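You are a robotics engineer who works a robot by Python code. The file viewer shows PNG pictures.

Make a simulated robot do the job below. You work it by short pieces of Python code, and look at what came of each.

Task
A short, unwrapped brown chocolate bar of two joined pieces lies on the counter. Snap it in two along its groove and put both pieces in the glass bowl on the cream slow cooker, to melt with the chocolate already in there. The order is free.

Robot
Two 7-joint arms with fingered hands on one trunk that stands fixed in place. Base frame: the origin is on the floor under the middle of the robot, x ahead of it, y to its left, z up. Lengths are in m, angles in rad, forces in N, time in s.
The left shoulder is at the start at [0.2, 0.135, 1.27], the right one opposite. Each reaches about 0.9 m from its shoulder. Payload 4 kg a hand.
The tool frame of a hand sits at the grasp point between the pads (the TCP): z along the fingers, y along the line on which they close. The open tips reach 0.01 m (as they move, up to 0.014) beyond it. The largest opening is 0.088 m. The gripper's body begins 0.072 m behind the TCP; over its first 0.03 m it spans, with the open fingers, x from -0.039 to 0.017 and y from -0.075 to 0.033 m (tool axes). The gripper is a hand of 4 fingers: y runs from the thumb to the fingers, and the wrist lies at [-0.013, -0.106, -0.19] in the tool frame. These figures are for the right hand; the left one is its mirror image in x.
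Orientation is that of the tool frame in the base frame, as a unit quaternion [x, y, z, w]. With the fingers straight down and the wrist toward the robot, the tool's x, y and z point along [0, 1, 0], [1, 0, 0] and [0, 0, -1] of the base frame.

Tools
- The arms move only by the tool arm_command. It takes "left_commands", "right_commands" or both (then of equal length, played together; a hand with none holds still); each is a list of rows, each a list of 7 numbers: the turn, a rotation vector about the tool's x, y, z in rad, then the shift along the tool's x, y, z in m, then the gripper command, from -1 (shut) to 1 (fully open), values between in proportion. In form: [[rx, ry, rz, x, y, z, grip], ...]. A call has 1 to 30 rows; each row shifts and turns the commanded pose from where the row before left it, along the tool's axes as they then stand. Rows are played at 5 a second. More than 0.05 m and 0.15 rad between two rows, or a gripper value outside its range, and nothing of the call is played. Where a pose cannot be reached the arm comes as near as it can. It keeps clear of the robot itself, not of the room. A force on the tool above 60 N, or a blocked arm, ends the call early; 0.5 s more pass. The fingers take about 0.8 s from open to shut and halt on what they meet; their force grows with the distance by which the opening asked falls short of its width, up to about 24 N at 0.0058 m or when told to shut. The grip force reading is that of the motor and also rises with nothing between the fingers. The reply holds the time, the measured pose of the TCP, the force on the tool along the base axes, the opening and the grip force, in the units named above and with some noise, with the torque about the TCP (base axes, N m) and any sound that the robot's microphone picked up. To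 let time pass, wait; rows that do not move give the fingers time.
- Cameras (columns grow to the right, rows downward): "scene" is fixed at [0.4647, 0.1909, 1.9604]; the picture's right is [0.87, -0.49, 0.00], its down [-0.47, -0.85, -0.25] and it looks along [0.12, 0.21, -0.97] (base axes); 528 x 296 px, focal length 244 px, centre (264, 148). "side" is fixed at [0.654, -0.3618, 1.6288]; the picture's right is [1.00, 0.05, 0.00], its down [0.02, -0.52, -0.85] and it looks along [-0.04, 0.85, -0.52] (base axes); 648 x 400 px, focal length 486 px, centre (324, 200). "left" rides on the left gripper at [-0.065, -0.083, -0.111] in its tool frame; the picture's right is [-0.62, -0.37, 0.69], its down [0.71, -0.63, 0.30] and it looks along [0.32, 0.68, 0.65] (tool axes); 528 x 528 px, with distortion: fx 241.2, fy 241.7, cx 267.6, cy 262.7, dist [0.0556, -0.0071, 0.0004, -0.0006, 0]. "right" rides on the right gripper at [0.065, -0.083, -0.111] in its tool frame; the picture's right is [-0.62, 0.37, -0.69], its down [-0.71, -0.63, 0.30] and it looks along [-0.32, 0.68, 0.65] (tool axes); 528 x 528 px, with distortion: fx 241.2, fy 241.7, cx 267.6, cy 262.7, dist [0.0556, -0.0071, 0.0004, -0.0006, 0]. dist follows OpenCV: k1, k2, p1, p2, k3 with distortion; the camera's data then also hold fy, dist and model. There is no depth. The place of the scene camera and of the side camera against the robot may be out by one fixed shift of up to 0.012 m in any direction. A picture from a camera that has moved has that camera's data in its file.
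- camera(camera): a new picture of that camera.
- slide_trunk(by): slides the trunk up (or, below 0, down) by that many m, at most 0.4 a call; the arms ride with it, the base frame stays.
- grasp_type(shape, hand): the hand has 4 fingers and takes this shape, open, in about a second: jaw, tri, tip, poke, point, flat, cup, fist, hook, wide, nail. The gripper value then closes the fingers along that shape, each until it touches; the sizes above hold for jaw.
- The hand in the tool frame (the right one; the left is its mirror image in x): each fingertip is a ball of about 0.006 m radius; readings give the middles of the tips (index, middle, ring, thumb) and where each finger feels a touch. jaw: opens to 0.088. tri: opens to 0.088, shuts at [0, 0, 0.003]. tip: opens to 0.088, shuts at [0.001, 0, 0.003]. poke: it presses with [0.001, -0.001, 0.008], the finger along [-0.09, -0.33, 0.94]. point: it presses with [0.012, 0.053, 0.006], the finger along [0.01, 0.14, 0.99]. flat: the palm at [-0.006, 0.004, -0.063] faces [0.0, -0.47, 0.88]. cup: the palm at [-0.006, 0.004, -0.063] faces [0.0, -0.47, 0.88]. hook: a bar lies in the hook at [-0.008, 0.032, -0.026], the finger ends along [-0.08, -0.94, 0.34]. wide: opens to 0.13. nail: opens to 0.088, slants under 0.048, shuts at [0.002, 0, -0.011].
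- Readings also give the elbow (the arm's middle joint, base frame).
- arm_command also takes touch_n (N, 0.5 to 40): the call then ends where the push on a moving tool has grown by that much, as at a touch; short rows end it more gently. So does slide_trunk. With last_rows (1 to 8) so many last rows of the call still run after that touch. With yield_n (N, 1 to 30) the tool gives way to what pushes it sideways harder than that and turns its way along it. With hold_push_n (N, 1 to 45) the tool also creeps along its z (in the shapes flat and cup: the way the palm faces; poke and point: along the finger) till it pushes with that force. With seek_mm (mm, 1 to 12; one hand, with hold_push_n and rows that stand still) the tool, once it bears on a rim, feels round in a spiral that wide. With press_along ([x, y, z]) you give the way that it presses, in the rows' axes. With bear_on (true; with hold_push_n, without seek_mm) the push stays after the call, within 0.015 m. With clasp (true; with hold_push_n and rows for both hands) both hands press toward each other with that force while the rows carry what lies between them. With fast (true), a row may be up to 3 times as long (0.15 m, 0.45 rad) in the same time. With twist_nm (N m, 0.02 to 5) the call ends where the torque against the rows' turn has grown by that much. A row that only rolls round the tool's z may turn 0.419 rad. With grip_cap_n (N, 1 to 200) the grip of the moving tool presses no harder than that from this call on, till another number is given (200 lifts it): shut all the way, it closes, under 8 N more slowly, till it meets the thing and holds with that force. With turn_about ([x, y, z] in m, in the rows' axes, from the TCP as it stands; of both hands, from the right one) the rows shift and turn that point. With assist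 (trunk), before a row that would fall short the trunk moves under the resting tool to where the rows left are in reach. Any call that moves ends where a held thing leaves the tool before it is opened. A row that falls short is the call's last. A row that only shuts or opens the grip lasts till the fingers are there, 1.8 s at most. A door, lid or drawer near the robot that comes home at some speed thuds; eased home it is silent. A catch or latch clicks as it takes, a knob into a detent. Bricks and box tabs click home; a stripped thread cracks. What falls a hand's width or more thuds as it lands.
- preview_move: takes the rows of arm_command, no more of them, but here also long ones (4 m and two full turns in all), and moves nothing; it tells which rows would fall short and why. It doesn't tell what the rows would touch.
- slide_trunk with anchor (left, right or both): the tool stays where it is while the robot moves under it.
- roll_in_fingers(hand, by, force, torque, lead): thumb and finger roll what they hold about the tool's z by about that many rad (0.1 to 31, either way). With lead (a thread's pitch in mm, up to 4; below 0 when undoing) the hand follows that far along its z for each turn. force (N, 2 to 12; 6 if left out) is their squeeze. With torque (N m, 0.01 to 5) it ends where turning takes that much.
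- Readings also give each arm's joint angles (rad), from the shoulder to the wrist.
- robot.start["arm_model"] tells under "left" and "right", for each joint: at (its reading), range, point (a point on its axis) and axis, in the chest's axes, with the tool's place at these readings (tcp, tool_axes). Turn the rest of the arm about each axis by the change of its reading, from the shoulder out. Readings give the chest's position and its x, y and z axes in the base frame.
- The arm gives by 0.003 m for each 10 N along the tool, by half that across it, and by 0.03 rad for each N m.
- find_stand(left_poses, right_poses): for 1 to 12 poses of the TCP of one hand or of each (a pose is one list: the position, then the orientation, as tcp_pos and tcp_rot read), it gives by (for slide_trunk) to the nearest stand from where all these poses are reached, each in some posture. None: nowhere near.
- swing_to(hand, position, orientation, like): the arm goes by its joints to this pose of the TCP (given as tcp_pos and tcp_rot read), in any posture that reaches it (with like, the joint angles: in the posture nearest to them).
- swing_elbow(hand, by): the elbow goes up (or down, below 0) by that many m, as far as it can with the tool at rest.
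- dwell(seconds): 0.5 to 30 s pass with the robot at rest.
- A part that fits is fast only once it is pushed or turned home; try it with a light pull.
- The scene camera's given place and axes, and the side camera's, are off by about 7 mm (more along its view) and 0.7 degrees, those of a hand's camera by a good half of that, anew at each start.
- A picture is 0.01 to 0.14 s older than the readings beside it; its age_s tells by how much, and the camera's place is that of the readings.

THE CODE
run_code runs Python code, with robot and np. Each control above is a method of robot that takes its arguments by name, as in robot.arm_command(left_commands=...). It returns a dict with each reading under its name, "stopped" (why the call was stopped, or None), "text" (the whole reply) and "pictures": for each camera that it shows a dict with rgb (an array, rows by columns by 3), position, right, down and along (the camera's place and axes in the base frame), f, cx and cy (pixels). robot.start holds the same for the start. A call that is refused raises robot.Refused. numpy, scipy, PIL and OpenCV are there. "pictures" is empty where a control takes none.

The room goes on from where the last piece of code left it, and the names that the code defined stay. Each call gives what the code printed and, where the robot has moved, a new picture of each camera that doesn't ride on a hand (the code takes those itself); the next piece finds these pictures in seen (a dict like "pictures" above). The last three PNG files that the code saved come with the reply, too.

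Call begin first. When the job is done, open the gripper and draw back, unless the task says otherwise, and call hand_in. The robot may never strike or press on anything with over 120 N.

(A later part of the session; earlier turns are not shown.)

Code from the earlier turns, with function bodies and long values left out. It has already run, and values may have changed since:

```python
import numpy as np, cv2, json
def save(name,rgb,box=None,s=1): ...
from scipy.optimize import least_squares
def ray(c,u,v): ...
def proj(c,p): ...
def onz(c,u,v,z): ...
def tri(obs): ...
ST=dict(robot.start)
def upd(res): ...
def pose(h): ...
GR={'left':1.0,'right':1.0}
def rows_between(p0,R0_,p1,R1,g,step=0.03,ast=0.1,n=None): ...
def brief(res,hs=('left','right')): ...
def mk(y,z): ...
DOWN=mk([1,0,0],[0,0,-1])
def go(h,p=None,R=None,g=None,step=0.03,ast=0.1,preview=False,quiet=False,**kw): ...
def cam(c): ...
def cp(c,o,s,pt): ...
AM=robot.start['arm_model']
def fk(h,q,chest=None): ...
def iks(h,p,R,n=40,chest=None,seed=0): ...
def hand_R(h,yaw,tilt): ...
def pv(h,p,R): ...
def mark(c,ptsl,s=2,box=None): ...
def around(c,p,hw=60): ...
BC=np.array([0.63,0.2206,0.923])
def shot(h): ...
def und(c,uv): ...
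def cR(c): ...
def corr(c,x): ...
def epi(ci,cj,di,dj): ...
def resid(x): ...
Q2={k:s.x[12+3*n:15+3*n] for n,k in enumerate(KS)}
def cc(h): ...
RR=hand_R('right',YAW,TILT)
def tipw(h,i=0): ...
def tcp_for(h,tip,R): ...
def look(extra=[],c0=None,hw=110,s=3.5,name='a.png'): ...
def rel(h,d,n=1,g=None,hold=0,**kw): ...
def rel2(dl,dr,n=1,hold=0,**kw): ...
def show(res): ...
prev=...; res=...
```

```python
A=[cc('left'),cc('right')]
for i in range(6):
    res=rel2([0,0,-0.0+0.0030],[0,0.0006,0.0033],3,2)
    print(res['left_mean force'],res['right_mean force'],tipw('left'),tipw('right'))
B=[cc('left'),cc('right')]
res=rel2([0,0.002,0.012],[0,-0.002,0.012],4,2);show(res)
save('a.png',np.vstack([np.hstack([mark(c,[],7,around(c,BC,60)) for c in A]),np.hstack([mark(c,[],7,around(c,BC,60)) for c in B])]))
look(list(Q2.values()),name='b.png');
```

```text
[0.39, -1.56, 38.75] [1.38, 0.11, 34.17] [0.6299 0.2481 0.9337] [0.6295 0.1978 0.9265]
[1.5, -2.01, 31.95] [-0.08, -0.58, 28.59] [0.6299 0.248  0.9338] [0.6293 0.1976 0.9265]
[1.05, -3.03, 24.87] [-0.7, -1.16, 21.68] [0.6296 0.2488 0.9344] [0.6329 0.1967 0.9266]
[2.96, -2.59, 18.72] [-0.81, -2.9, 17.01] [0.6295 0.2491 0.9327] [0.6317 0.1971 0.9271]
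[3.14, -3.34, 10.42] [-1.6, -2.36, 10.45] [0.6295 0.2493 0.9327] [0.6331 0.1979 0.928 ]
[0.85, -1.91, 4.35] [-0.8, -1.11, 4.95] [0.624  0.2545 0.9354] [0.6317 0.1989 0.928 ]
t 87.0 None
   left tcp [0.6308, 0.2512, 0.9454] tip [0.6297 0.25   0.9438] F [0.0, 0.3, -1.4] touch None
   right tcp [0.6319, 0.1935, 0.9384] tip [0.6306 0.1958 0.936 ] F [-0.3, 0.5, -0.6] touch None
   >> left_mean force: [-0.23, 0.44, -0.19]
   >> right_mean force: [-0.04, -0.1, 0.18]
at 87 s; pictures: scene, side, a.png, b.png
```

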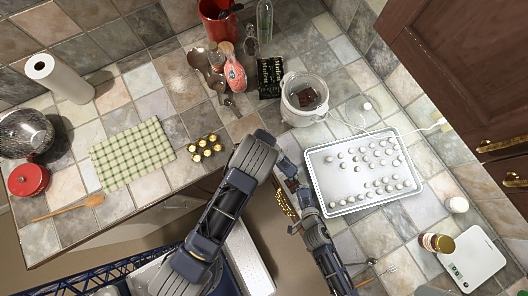

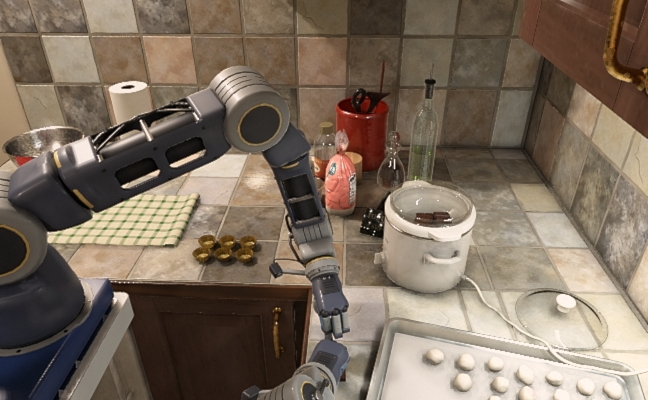

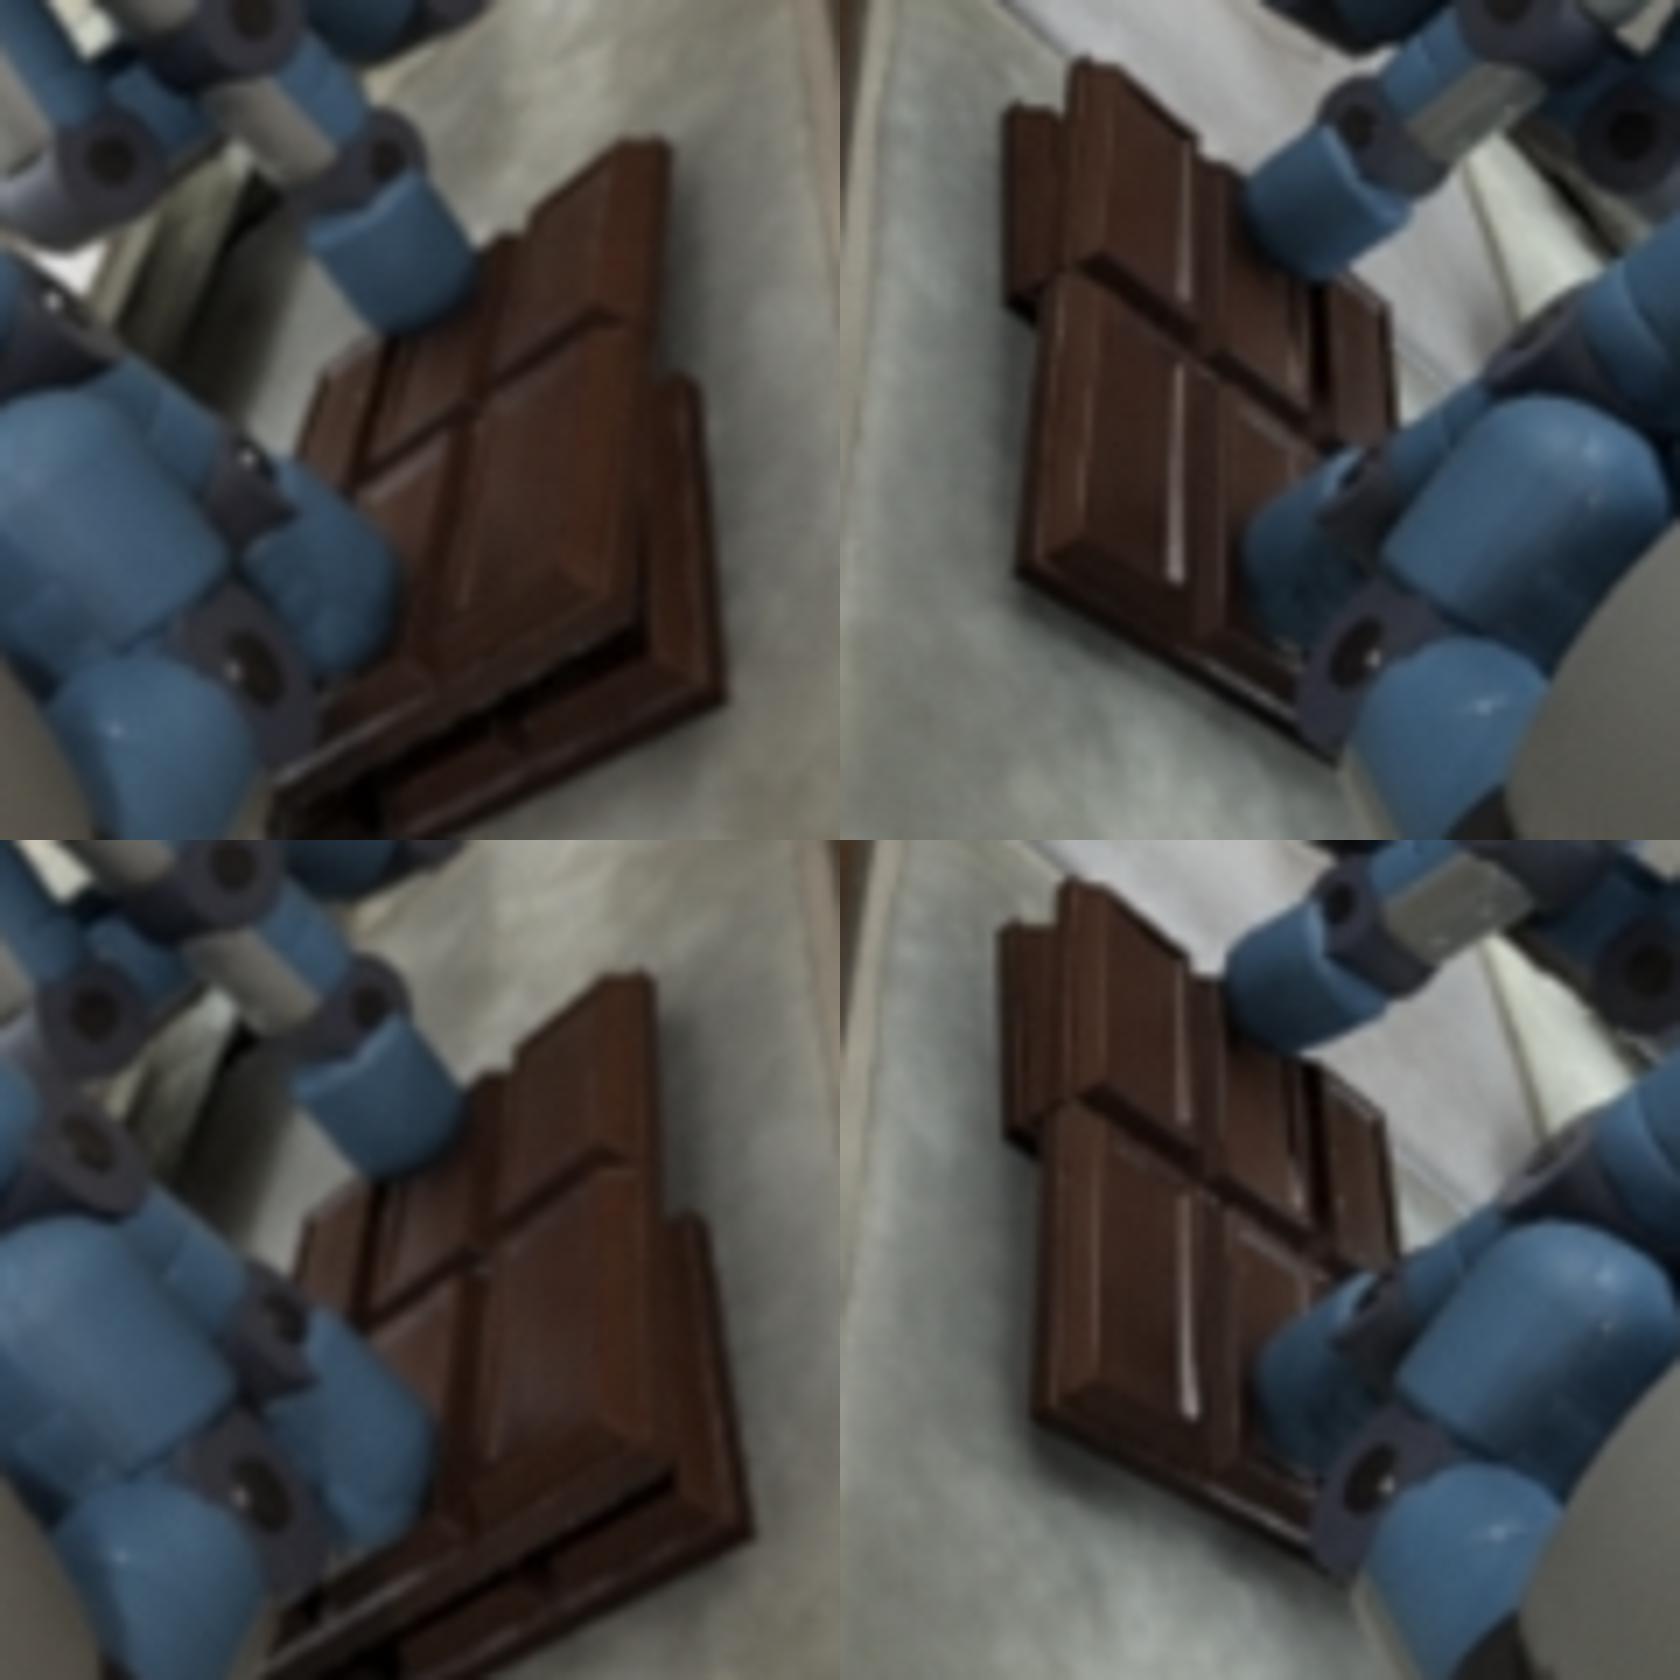

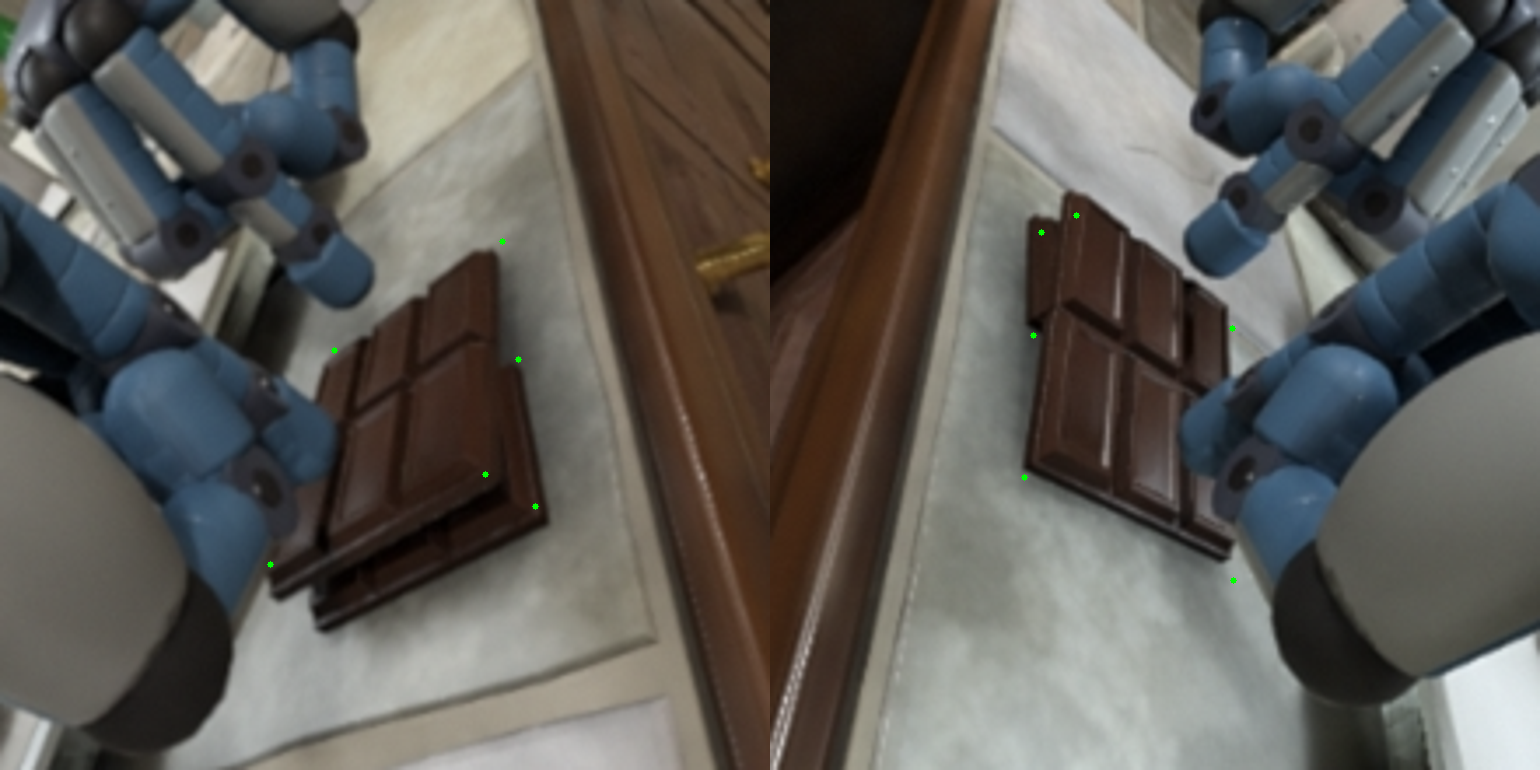

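```python
rel2([-0.01,0.05,0.08],[-0.01,-0.05,0.08],6)
res=upd(robot.grasp_type(shape='jaw',hand='right'));res=upd(robot.grasp_type(shape='tri',hand='left'))
GR={'left':1.0,'right':1.0}
print(ST['left_fingertips'],ST['right_fingertips'])
go('left',[0.58,0.30,1.0],hand_R('left',0.3,0.0),step=0.02,ast=0.08)
for g in(0.6,0.4,0.2,0.0):
    res=rel('left',[0,0,0],1,g=g,hold=2);print(g,res['left_opening'],res['left_fingertips'])
res=rel('left',[0,0,0],1,g=0.5,hold=2)
for g in(0.0,-0.4,-0.85):
    res=rel('right',[0,0,0],1,g=g,hold=2);print(g,res['right_opening'],res['right_fingertips'])
L5=cc('left');R5=cc('right')
save('a.png',np.hstack([L5['rgb'],R5['rgb']]),None,1.8)
print(ST['left_joint angles'],ST['right_joint angles'])
```

```text
[[-0.0064, 0.0461, 0.0026], [0.0079, 0.0459, 0.0038], [0.0211, -0.0063, -0.0461], [0.0, -0.0459, 0.0021]] [[0.0047, 0.0487, 0.0023], [-0.0099, 0.0505, 0.0025], [-0.0226, 0.0502, -0.0001], [0.0004, -0.0501, 0.0005]]
t=93.6 stopped=None
  left p=[0.578, 0.3015, 1.0003] q=[0.804, 0.595, -0.001, -0.002] F=[0.0, 0.4, -1.1] T=[-0.02, 0.02, -0.02] open=0.081 gf=0.0
0.6 0.0722 [[-0.0066, 0.0403, 0.0048], [0.0077, 0.042, 0.003], [0.0211, -0.0063, -0.0461], [-0.0002, -0.0421, 0.0014]]
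0.4 0.0608 [[-0.0066, 0.0366, 0.0038], [0.0076, 0.0375, 0.003], [0.0209, -0.0067, -0.0474], [0.0004, -0.0375, 0.0017]]
0.2 0.0511 [[-0.007, 0.0318, 0.0041], [0.0072, 0.032, 0.0029], [0.021, -0.0065, -0.0454], [0.0012, -0.0324, 0.0021]]
0.0 0.0434 [[-0.0069, 0.0276, 0.003], [0.0079, 0.0271, 0.0029], [0.021, -0.0065, -0.0454], [-0.0006, -0.0277, 0.0018]]
0.0 0.044 [[0.0045, 0.0283, 0.0032], [-0.0091, 0.0285, 0.0034], [-0.0227, 0.0292, 0.0004], [-0.0005, -0.028, 0.0022]]
-0.4 0.0249 [[0.0058, 0.019, 0.004], [-0.0096, 0.0189, 0.0045], [-0.023, 0.0189, -0.0003], [0.0001, -0.0201, 0.0032]]
-0.85 0.0054 [[0.0057, 0.009, 0.0033], [-0.0092, 0.0088, 0.0036], [-0.0222, 0.0105, -0.0003], [-0.0002, -0.0099, 0.0026]]
[0.349, 0.798, -0.333, 2.265, 2.019, 0.787, -2.812] [0.653, 1.611, 1.236, 2.08, -2.449, 0.309, 0.749]
at 104 s; pictures: scene, side, a.png
```

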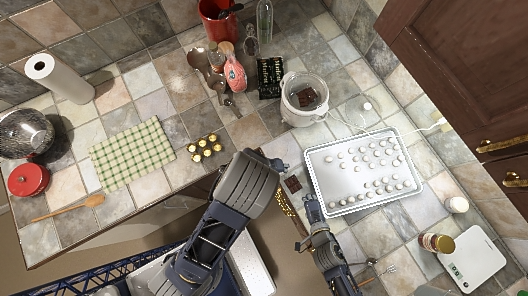

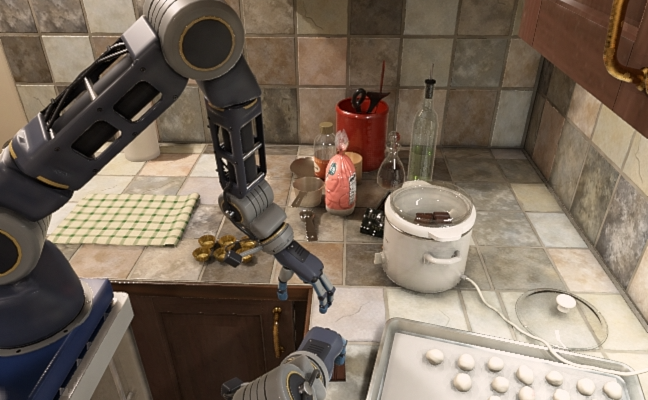

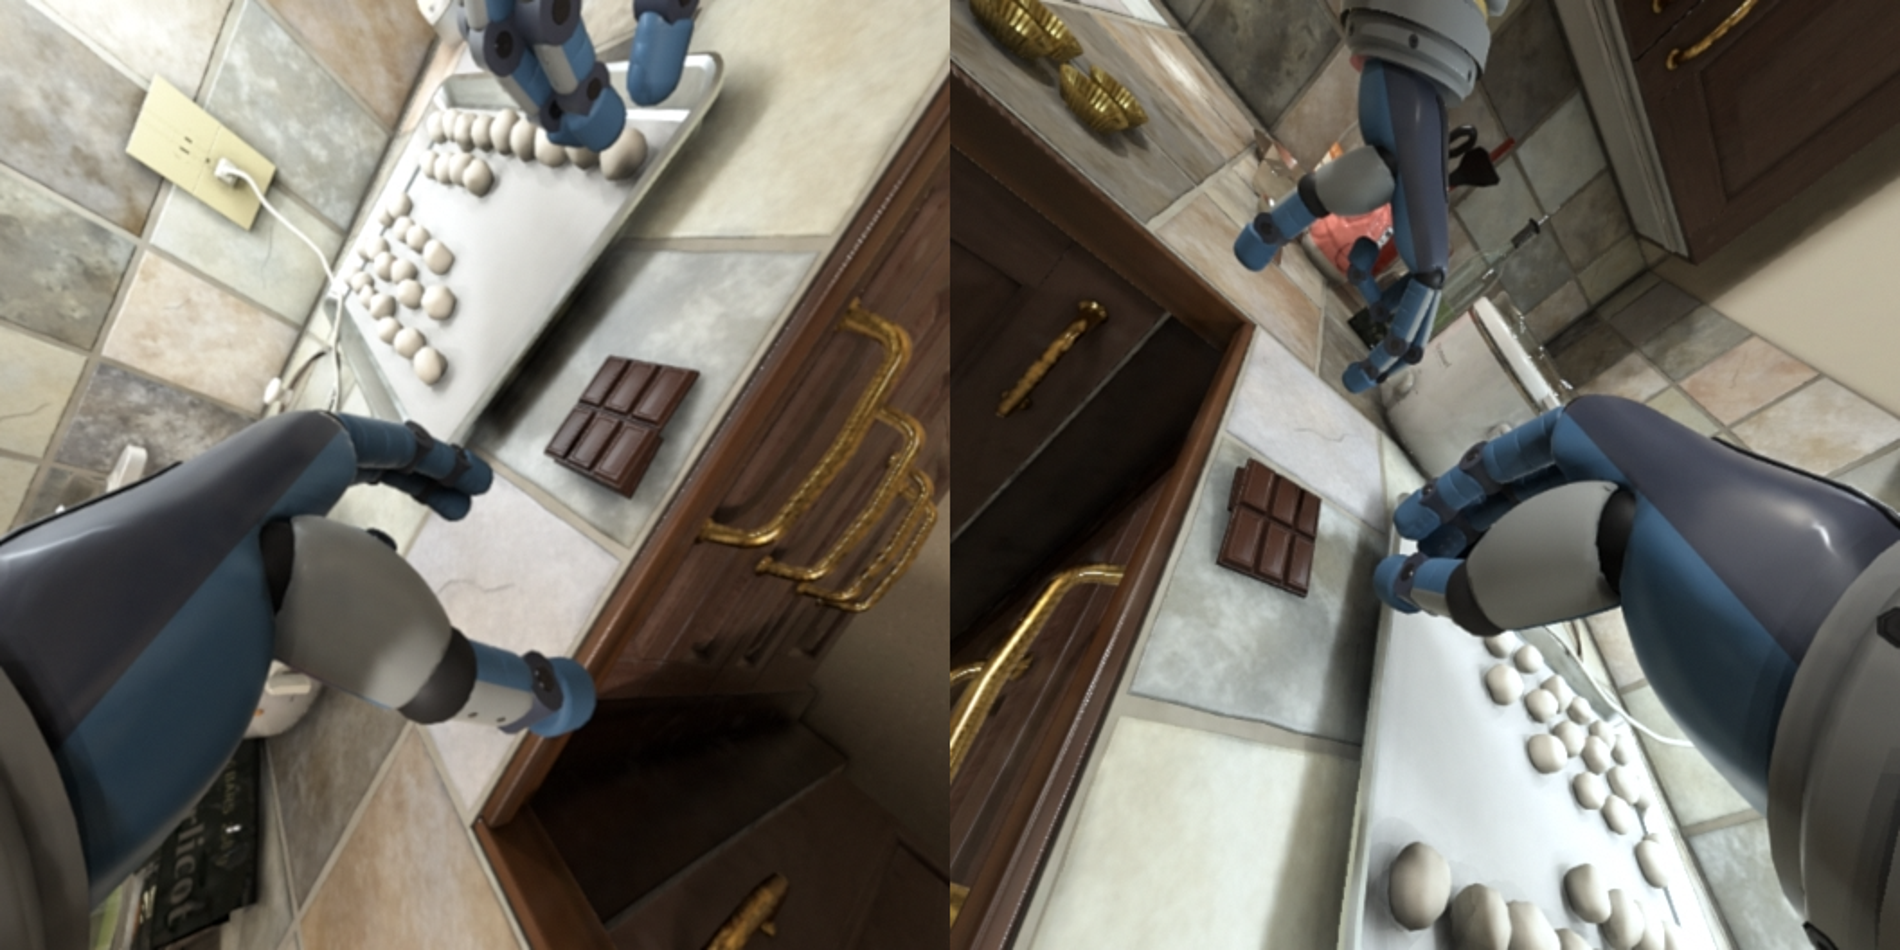

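```python
def grid(c,box,s,ptsl=[],st=10):
    im=mark(c,ptsl,s,box)
    for u in range((box[0]//st+1)*st,box[2],st):
        x=int((u+0.5-box[0])*s);cv2.line(im,(x,0),(x,10),(255,255,0),1);cv2.putText(im,str(u),(x-14,24),0,0.45,(255,255,0),1)
    for v in range((box[1]//st+1)*st,box[3],st):
        y=int((v+0.5-box[1])*s);cv2.line(im,(0,y),(10,y),(255,255,0),1);cv2.putText(im,str(v),(12,y+5),0,0.45,(255,255,0),1)
    return im
sh=np.array([0,0.003,0])
bl=around(L5,BC,55);br=around(R5,BC,55);print(bl,br)
save('a.png',np.hstack([grid(L5,bl,8,[v+sh for v in Q2.values()]),grid(R5,br,8,[v+sh for v in Q2.values()])]))
```

```text
(288, 170, 398, 280) (127, 240, 237, 350)
at 104 s; pictures: a.png
```

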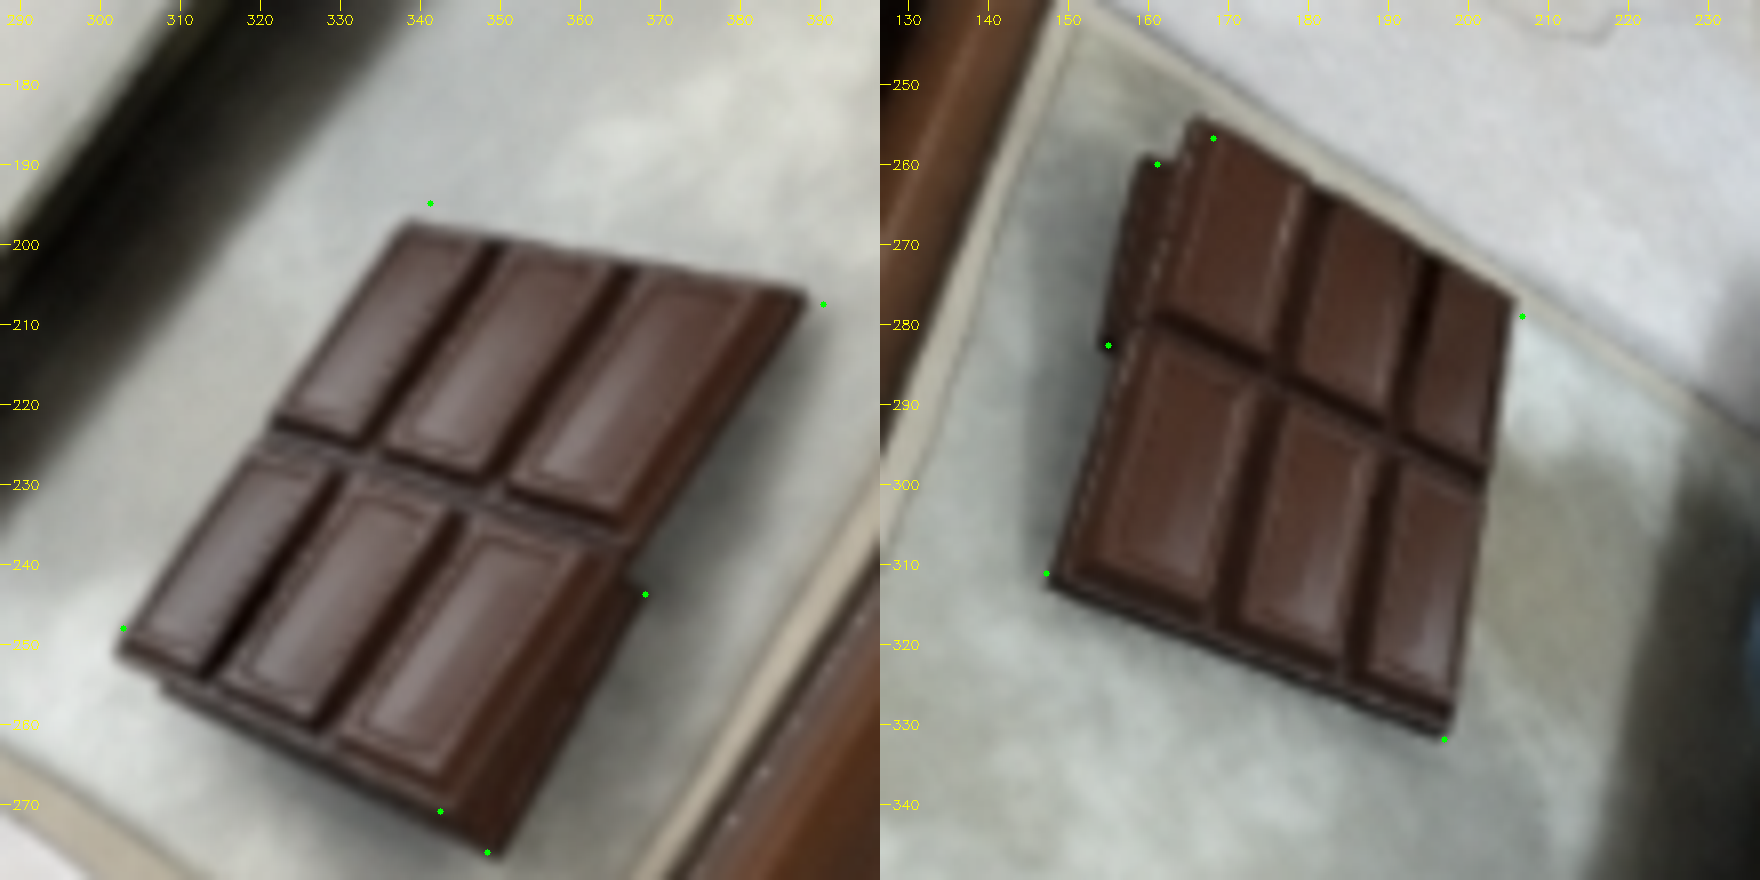

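```python
def gp(c,b,s,p,xo=0): return (c,b[0]+(p[0]-xo)/s-0.5,b[1]+p[1]/s-0.5)
for k,a,b in(('nr',(808,295),(1047,582)),('fr',(409,220),(1449,730)),('fl',(114,652),(1515,300)),('unl',(499,858),(1139,160)),('unr',(646,591),(1099,345)),('g1',(348,468),(1399,434)),('g2',(480,506),(1275,382))):
    print(k,tri([gp(L5,bl,8,a),gp(R5,br,8,b,880)]))
go('right',[0.58,0.04,1.06],RR,g=0.0)
```

```text
nr (array([0.6051, 0.1915, 0.9148]), [0.0008, 0.0008])
fr (array([0.6584, 0.1947, 0.9164]), [0.0005, 0.0005])
fl (array([0.6541, 0.2602, 0.9281]), [0.0004, 0.0004])
unl (array([0.6013, 0.259 , 0.9147]), [0.0005, 0.0005])
unr (array([0.6033, 0.2263, 0.9143]), [0.0006, 0.0006])
g1 (array([0.6397, 0.2275, 0.9243]), [0.0004, 0.0004])
g2 (array([0.6214, 0.2258, 0.9231]), [0.0004, 0.0004])
t=105.7 stopped=None
  right p=[0.5802, 0.0377, 1.0598] q=[0.156, 0.965, 0.208, 0.034] F=[0.3, 0.3, 0.6] T=[0.01, 0.01, -0.05] open=0.0423 gf=0.2
at 106 s; pictures: scene, side
```

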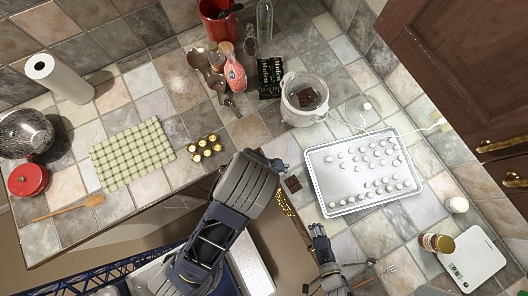

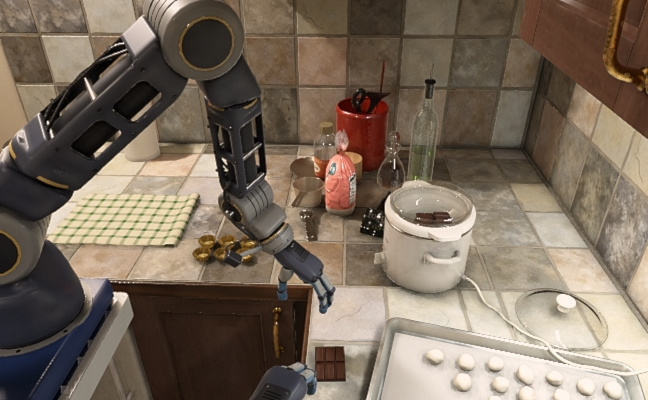

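```python
ya=0.06;tl=0.16
ex=np.array([np.cos(ya),np.sin(ya),0]);ey=np.array([-np.sin(ya)*np.cos(tl),np.cos(ya)*np.cos(tl),np.sin(tl)]);nn=np.cross(ex,ey)
C0=np.array([0.630,0.226,0.922])
RG=mk(ex,-nn);PG=C0+0.019*ey+0.0025*nn
def settle(h,p,R=None,tol=0.0008,n=3,**kw):
    for i in range(n):
        pp,RR_=pose(h)
        e=np.array(p)-pp;dr=np.zeros(3) if R is None else (RR_.inv()*R).as_rotvec()
        if np.linalg.norm(e)<tol and np.linalg.norm(dr)<0.012: break
        upd(robot.arm_command(**{h+'_commands':[[*map(float,dr),*map(float,RR_.inv().apply(e)),float(GR[h])],[0,0,0,0,0,0,float(GR[h])]]},**kw))
    return pose(h)[0]-np.array(p)
go('left',PG+0.04*nn,RG,g=0.55,step=0.015,ast=0.06)
print(settle('left',PG+0.04*nn,RG))
res=rel('left',-0.027*nn,6,touch_n=3);print(res['stopped'])
print(settle('left',PG+0.013*nn,RG),PG)
def boxpts(c,ex,ey,nn,h=-0.002): return [c+a*0.026*ex+b*0.033*ey+h*nn for a in(-1,1) for b in(-1,0,1)]
BC=C0
look(boxpts(C0,ex,ey,nn)+[tipw('left',i) for i in(0,1,3)]);
print(ST['left_joint angles'],ST['left_opening'])
```

```text
t=108.1 stopped=None
  left p=[0.6292, 0.2369, 0.9668] q=[0.684, 0.725, 0.056, -0.057] F=[-0.4, 0.1, 0.0] T=[0.06, -0.02, 0.04] open=0.0665 gf=0.1
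[ 0.0007 -0.0006 -0.001 ]
None
[-0.0008  0.0001 -0.0008] [0.6289 0.2443 0.9275]
[-0.405, 1.168, -0.724, 2.251, 2.702, 0.862, -2.445] 0.0665
at 113 s; pictures: scene, side, a.png
```

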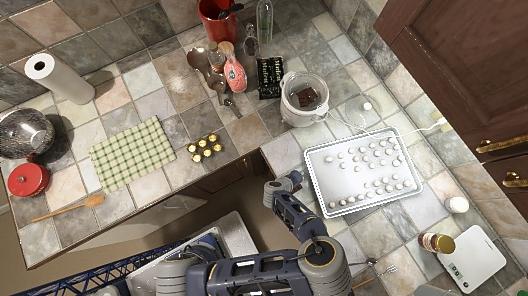

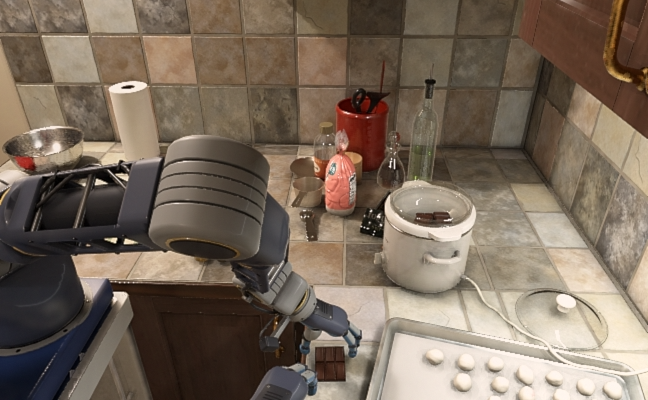

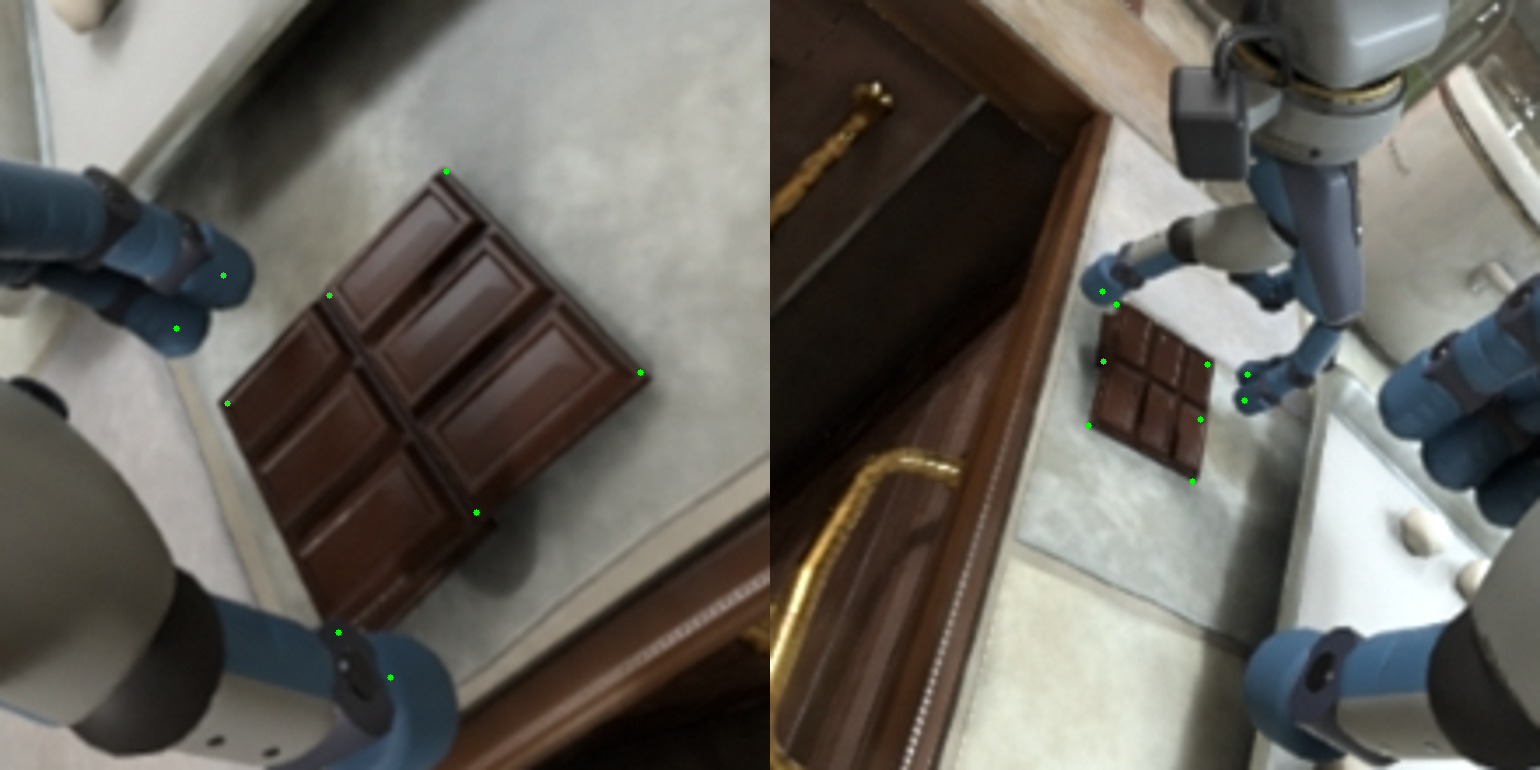

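```python
rel('left',[0,0.02,0.08],4)
def nrm(b): return np.array([np.sin(b),0,np.cos(b)])
def Ledge(b): return mk([np.cos(b),0,-np.sin(b)],-nrm(b))
def thick(h,n,pre=0.0):
    s=1 if h=='right' else -1
    z=np.array([0,s,0.]);return mk(n*np.cos(pre)-z*np.sin(pre),z*np.cos(pre)+n*np.sin(pre))
def fam(h,p,R,n=25):
    for q in sorted(iks(h,np.array(p),R,n),key=lambda q:q[4]):
        e=fk(h,q)[2]
        if abs(q[0])<1.7: print('  ',h,q.round(2),'elbow',e[3].round(2),'wrist',e[5].round(2))
print('pick');fam('left',PG,RG)
print('present');fam('left',[0.63,0.24,1.06],Ledge(0.6))
fam('right',[0.63,0.21,1.06],thick('right',nrm(0.6)))
print('final');fam('left',[0.64,0.24,1.02],thick('left',nrm(1.57),0.3));fam('right',[0.64,0.21,1.02],thick('right',nrm(1.57),0.3))
print('bowl');fam('left',[0.83,0.49,1.08],hand_R('left',-0.5,0.1))
```

```text
pick
   left [ 1.1   1.4   0.92  2.23 -2.65  1.02  1.63] elbow [0.39 0.44 1.31] wrist [0.52 0.22 1.12]
   left [ 0.25  0.99 -0.01  2.23  0.   -0.73 -0.25] elbow [0.51 0.21 1.44] wrist [0.52 0.22 1.12]
present
   left [-0.43  0.99 -1.    1.87 -2.03 -0.91  2.03] elbow [0.5  0.03 1.45] wrist [0.65 0.25 1.28]
   left [ 0.71  0.79  0.61  1.87 -0.71  0.66  0.32] elbow [0.42 0.3  1.5 ] wrist [0.65 0.25 1.28]
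   left [ 0.35  0.7   0.12  1.87 -0.13  0.54 -0.15] elbow [0.45 0.22 1.52] wrist [0.65 0.25 1.28]
   left [ 0.06  0.71 -0.26  1.87  0.34  0.56 -0.54] elbow [0.46 0.16 1.52] wrist [0.65 0.25 1.28]
   left [ 1.07  1.2   1.25  1.87  1.82 -1.14 -2.44] elbow [0.4  0.42 1.39] wrist [0.65 0.25 1.28]
   right [-1.28  2.02 -1.1   1.67 -2.17  1.92 -1.1 ] elbow [0.32 0.16 1.1 ] wrist [0.58 0.02 0.97]
   right [ 0.2   1.65  0.69  1.67 -1.42 -1.44  0.42] elbow [ 0.56 -0.18  1.21] wrist [0.58 0.02 0.97]
   right [ 0.19  1.65  0.68  1.67  1.73  1.44 -2.72] elbow [ 0.56 -0.18  1.21] wrist [0.58 0.02 0.97]
final
   left [ 1.01  1.35  0.3   1.88 -1.55 -1.28  1.49] elbow [0.4  0.43 1.32] wrist [0.48 0.39 1.01]
   left [ 1.15  1.4   0.45  1.88  1.49  1.12 -1.64] elbow [0.36 0.46 1.3 ] wrist [0.48 0.39 1.01]
   right [-1.4   1.66 -0.8   1.99 -2.57  1.45 -0.65] elbow [0.29 0.21 1.21] wrist [0.48 0.06 1.01]
   right [ 0.07  1.55  0.68  1.99 -0.51 -1.51  0.8 ] elbow [ 0.56 -0.14  1.25] wrist [0.48 0.06 1.01]
   right [ 0.1   1.58  0.71  1.99  2.6   1.49 -2.38] elbow [ 0.56 -0.15  1.24] wrist [0.48 0.06 1.01]
bowl
   left [ 0.13  1.17 -0.81  1.22 -1.56 -0.52  2.09] elbow [0.54 0.21 1.39] wrist [0.71 0.44 1.26]
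   left [ 0.68  1.03  0.27  1.22 -0.76  0.2   0.57] elbow [0.46 0.33 1.42] wrist [0.71 0.44 1.26]
   left [ 0.56  1.02  0.04  1.22  0.    0.15 -0.06] elbow [0.48 0.31 1.43] wrist [0.71 0.44 1.26]
   left [ 0.5   1.02 -0.08  1.22  0.45  0.17 -0.43] elbow [0.49 0.29 1.43] wrist [0.71 0.44 1.26]
   left [ 0.97  1.2   0.87  1.22  1.57 -0.52 -2.2 ] elbow [0.42 0.4  1.38] wrist [0.71 0.44 1.26]
at 115 s; pictures: scene, side
```

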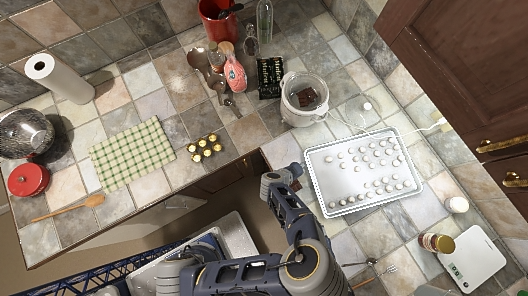

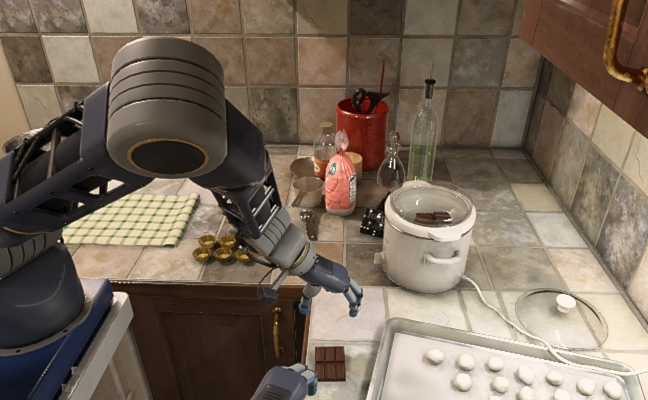

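```python
go('right',[0.56,-0.08,1.12],None)
go('left',[0.56,0.32,1.15],hand_R('left',0.0,0.0))
print(ST['left_joint angles'],ST['left_elbow'])
def ik_near(h,p,R,q0):
    rg=np.array(AM[h]['range'])
    def f(q):
        a,b,_=fk(h,q);return np.r_[(a-p)*10,(R.inv()*b).as_rotvec()*2,0.01*(q-q0)]
    s=least_squares(f,np.clip(q0,rg[:,0]+.01,rg[:,1]-.01),bounds=(rg[:,0],rg[:,1]));return s.x,np.linalg.norm(s.fun[:6])
q,e=ik_near('left',np.array([0.58,0.30,1.15]),DOWN,np.array([0.5,0.7,0.1,2.2,0.2,-0.5,-0.3]));print(q,e)
try:
    res=upd(robot.swing_to(hand='left',position=[0.58,0.30,1.15],orientation=list(map(float,DOWN.as_quat())),like=list(map(float,q))));brief(res);print(ST['left_joint angles'],ST['left_elbow'])
except robot.Refused as e: print('refused',e)
```

```text
t=116.1 stopped=None
  right p=[0.5618, -0.0803, 1.1198] q=[0.157, 0.965, 0.208, 0.033] F=[1.1, 0.3, -0.5] T=[0.0, 0.0, 0.02] open=0.0423 gf=0.0
t=117.8 stopped=None
  left p=[0.5592, 0.3221, 1.1497] q=[0.707, 0.708, 0.001, -0.001] F=[0.9, 0.0, -0.2] T=[0.0, 0.01, -0.03] open=0.0665 gf=0.0
[-0.161, 0.457, -0.972, 2.365, 1.714, 0.75, -2.176] [0.3801, 0.1365, 1.5843]
[ 1.3448  0.4451  0.892   2.3457 -0.1111 -0.05   -0.4887] 0.00020596633662266187
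t=122.0 stopped=None
  left p=[0.5809, 0.3002, 1.1495] q=[0.706, 0.708, 0.0, -0.003] F=[1.1, -1.1, 0.3] T=[-0.04, 0.0, 0.0] open=0.0665 gf=0.0
  right p=[0.5624, -0.0791, 1.119] q=[0.157, 0.965, 0.208, 0.033] F=[-1.0, -0.1, -0.5] T=[0.02, -0.04, 0.02] open=0.0423 gf=0.1
[1.358, 0.44, 0.911, 2.349, 0.042, -0.045, -0.637] [0.2663, 0.2996, 1.5886]
at 122 s; pictures: scene, side
```

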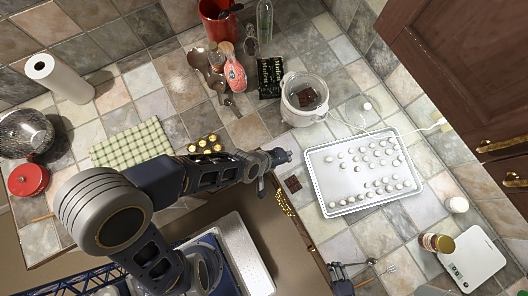

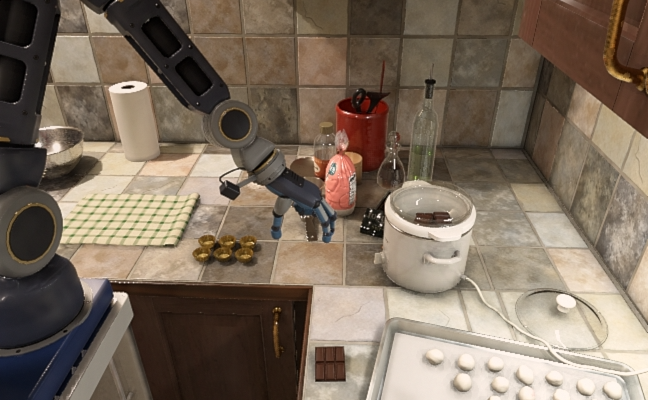

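```python
BB=0.9
RT=thick('right',nrm(BB))
q,e=ik_near('right',np.array([0.62,0.03,1.12]),RT,np.array([0.3,1.5,0.9,2.0,-1.4,-1.2,0.4]));print(q,e,fk('right',q)[2][[3,5]])
try:
    res=upd(robot.swing_to(hand='right',position=[0.62,0.03,1.12],orientation=list(map(float,RT.as_quat())),like=list(map(float,q))));brief(res,('right',));print(ST['right_joint angles'],ST['right_elbow'])
except robot.Refused as e: print('refused',e)
go('left',PG+0.04*nn,RG,g=0.55,step=0.02,ast=0.06)
print(settle('left',PG+0.04*nn,RG))
res=rel('left',-0.027*nn,6,touch_n=3);print(res['stopped'])
print(settle('left',PG+0.013*nn,RG),PG)
look(boxpts(C0,ex,ey,nn)+[tipw('left',i) for i in(0,1,3)]);
print(ST['left_joint angles'],ST['left_elbow'],ST['left_opening'])
```

```text
[ 0.7026  1.4121  0.6522  2.0716 -1.5367 -1.3096  0.7244] 3.1463929529699556e-05 [[ 0.4903 -0.3509  1.2973]
 [ 0.5448 -0.1598  1.0443]]
refused it found no way there; nothing moved
t=124.5 stopped=None
  left p=[0.6285, 0.2375, 0.9685] q=[0.684, 0.725, 0.055, -0.057] F=[0.8, -0.5, 0.1] T=[0.0, 0.02, 0.01] open=0.0665 gf=0.0
[-0.0007  0.0008  0.0008]
None
[ 0.0004  0.     -0.0002] [0.6289 0.2443 0.9275]
[0.618, 1.007, 0.4, 2.251, 0.274, -0.768, -0.773] [0.4703, 0.3113, 1.4326] 0.0665
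at 129 s; pictures: scene, side, a.png
```

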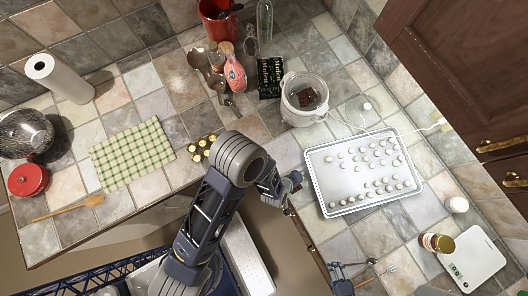

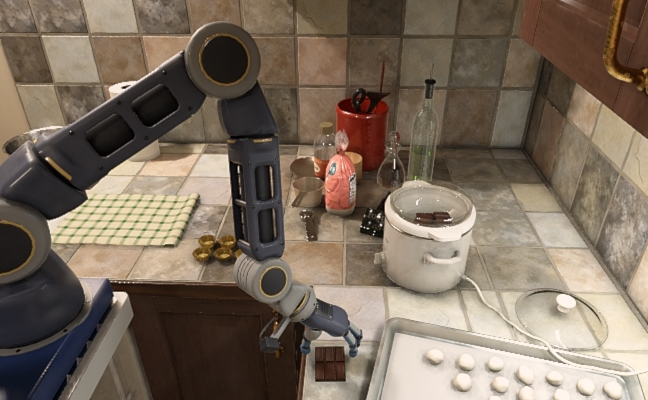

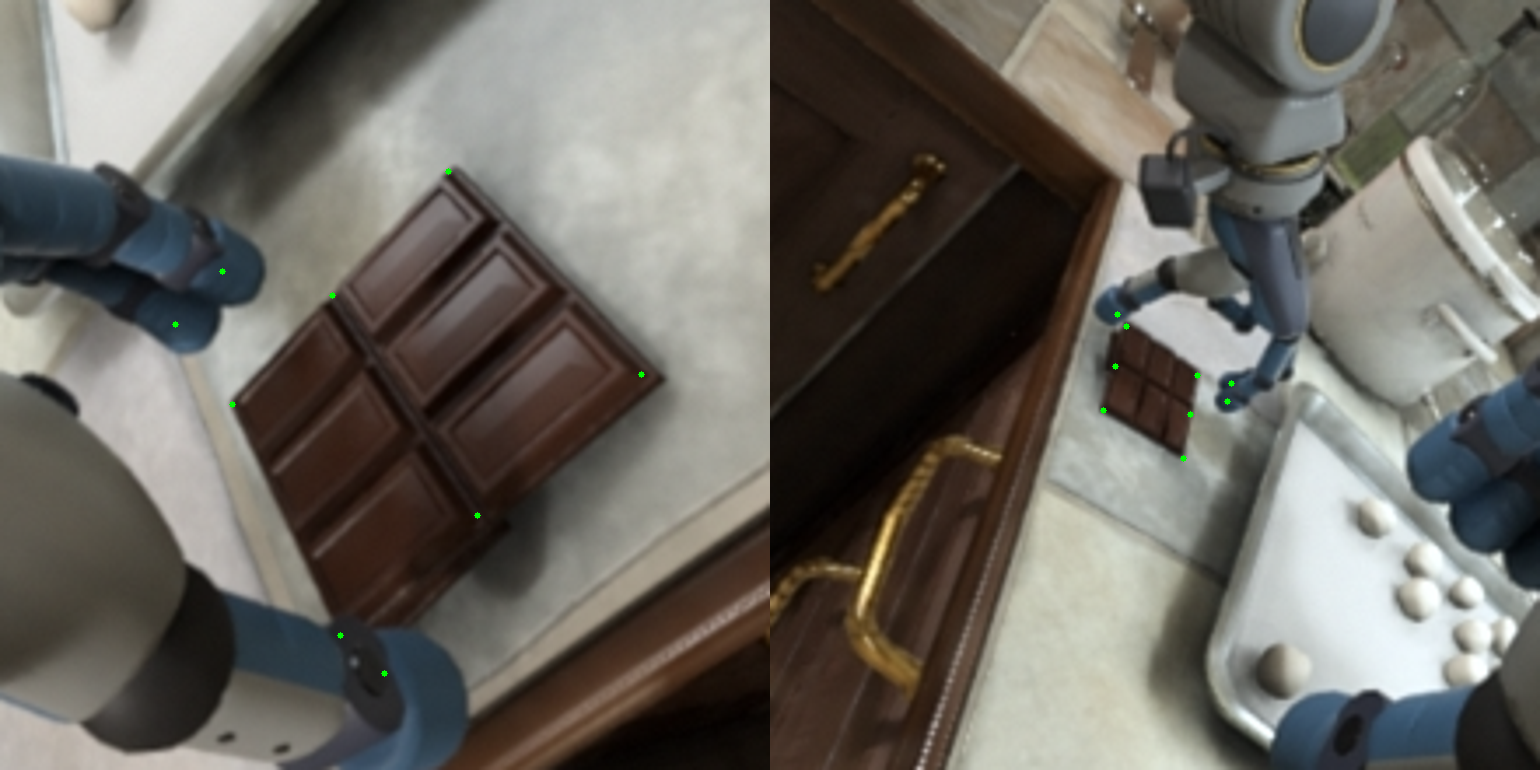

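```python
print(ST['right_joint angles'],ST['right_elbow'])
pv('right',[0.62,0.03,1.12],RT)
pv('right',[0.62,0.0,1.15],thick('right',nrm(1.57)))
pv('right',[0.62,0.0,1.15],thick('right',nrm(1.57),0.5))
```

```text
[1.22, 0.967, 1.077, 2.334, -2.388, -0.38, 0.794] [0.3349, -0.4097, 1.4594]
right 11 every row is in reach
right fingertips at the last pose, as now bent (base frame): [[0.637, 0.035, 1.142], [0.646, 0.034, 1.131], [0.654, 0.032, 1.12], [0.595, 0.034, 1.102]]
right 14 every row is in reach
right fingertips at the last pose, as now bent (base frame): [[0.646, 0.005, 1.156], [0.646, 0.004, 1.142], [0.646, 0.002, 1.128], [0.589, 0.004, 1.151]]
right 16 every row is in reach
right fingertips at the last pose, as now bent (base frame): [[0.645, -0.009, 1.156], [0.644, -0.01, 1.142], [0.643, -0.012, 1.128], [0.594, 0.017, 1.151]]
at 129 s; pictures: scene, side
```

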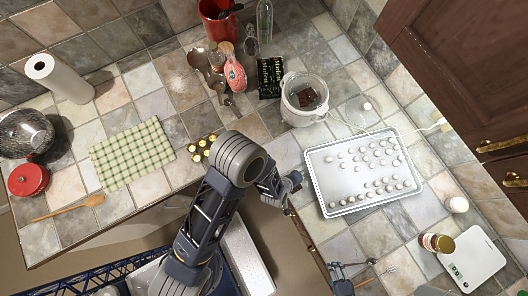

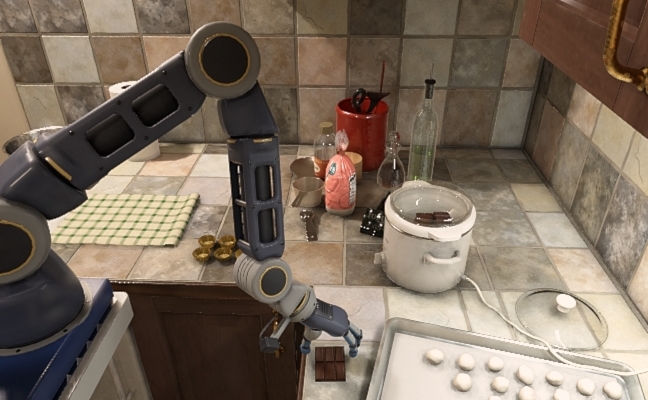

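```python
go('right',[0.62,0.01,1.12],RT,g=-0.3,step=0.02,ast=0.08);print(ST['right_joint angles'],ST['right_elbow'])
res=rel('left',-0.013*nn,7,touch_n=2.5);print(res['stopped'])
print(settle('left',PG,RG,touch_n=3),ST.get('left_touch'))
res=rel('left',[0,0,0],1,g=0.3,hold=1,grip_cap_n=6);brief(res,('left',))
res=rel('left',[0,0,0],1,g=-1,hold=3,grip_cap_n=6);brief(res,('left',));print(res.get('left_touch'),res['left_fingertips'])
look();
```

```text
t=132.7 stopped=None
  right p=[0.618, 0.0106, 1.1207] q=[0.31, 0.636, 0.636, -0.308] F=[-0.5, 0.7, 0.5] T=[-0.03, -0.01, -0.04] open=0.0305 gf=0.1
[1.119, 1.82, 1.031, 2.075, -1.967, -0.707, 0.897] [0.3792, -0.4324, 1.1631]
None
[ 0.0004 -0.0006 -0.0002] [[-0.0065, -0.0086, 0.0054], None, None, None]
t=137.5 stopped=None
  left p=[0.6293, 0.2436, 0.9273] q=[0.681, 0.728, 0.054, -0.055] F=[0.2, 0.0, 0.3] T=[-0.01, 0.01, 0.01] open=0.0563 gf=0.0
t=139.0 stopped=None
  left p=[0.6293, 0.2437, 0.9273] q=[0.681, 0.728, 0.054, -0.055] F=[-0.3, 0.2, 0.2] T=[0.0, -0.02, 0.0] open=0.0491 gf=6.2
[[-0.0081, 0.0268, 0.003], [0.0081, 0.0271, 0.0028], None, [0.0002, -0.027, 0.0019]] [[-0.0085, 0.031, 0.0032], [0.0084, 0.0308, 0.0033], [0.0211, -0.0059, -0.0524], [0.0007, -0.032, 0.0012]]
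at 139 s; pictures: scene, side, a.png
```

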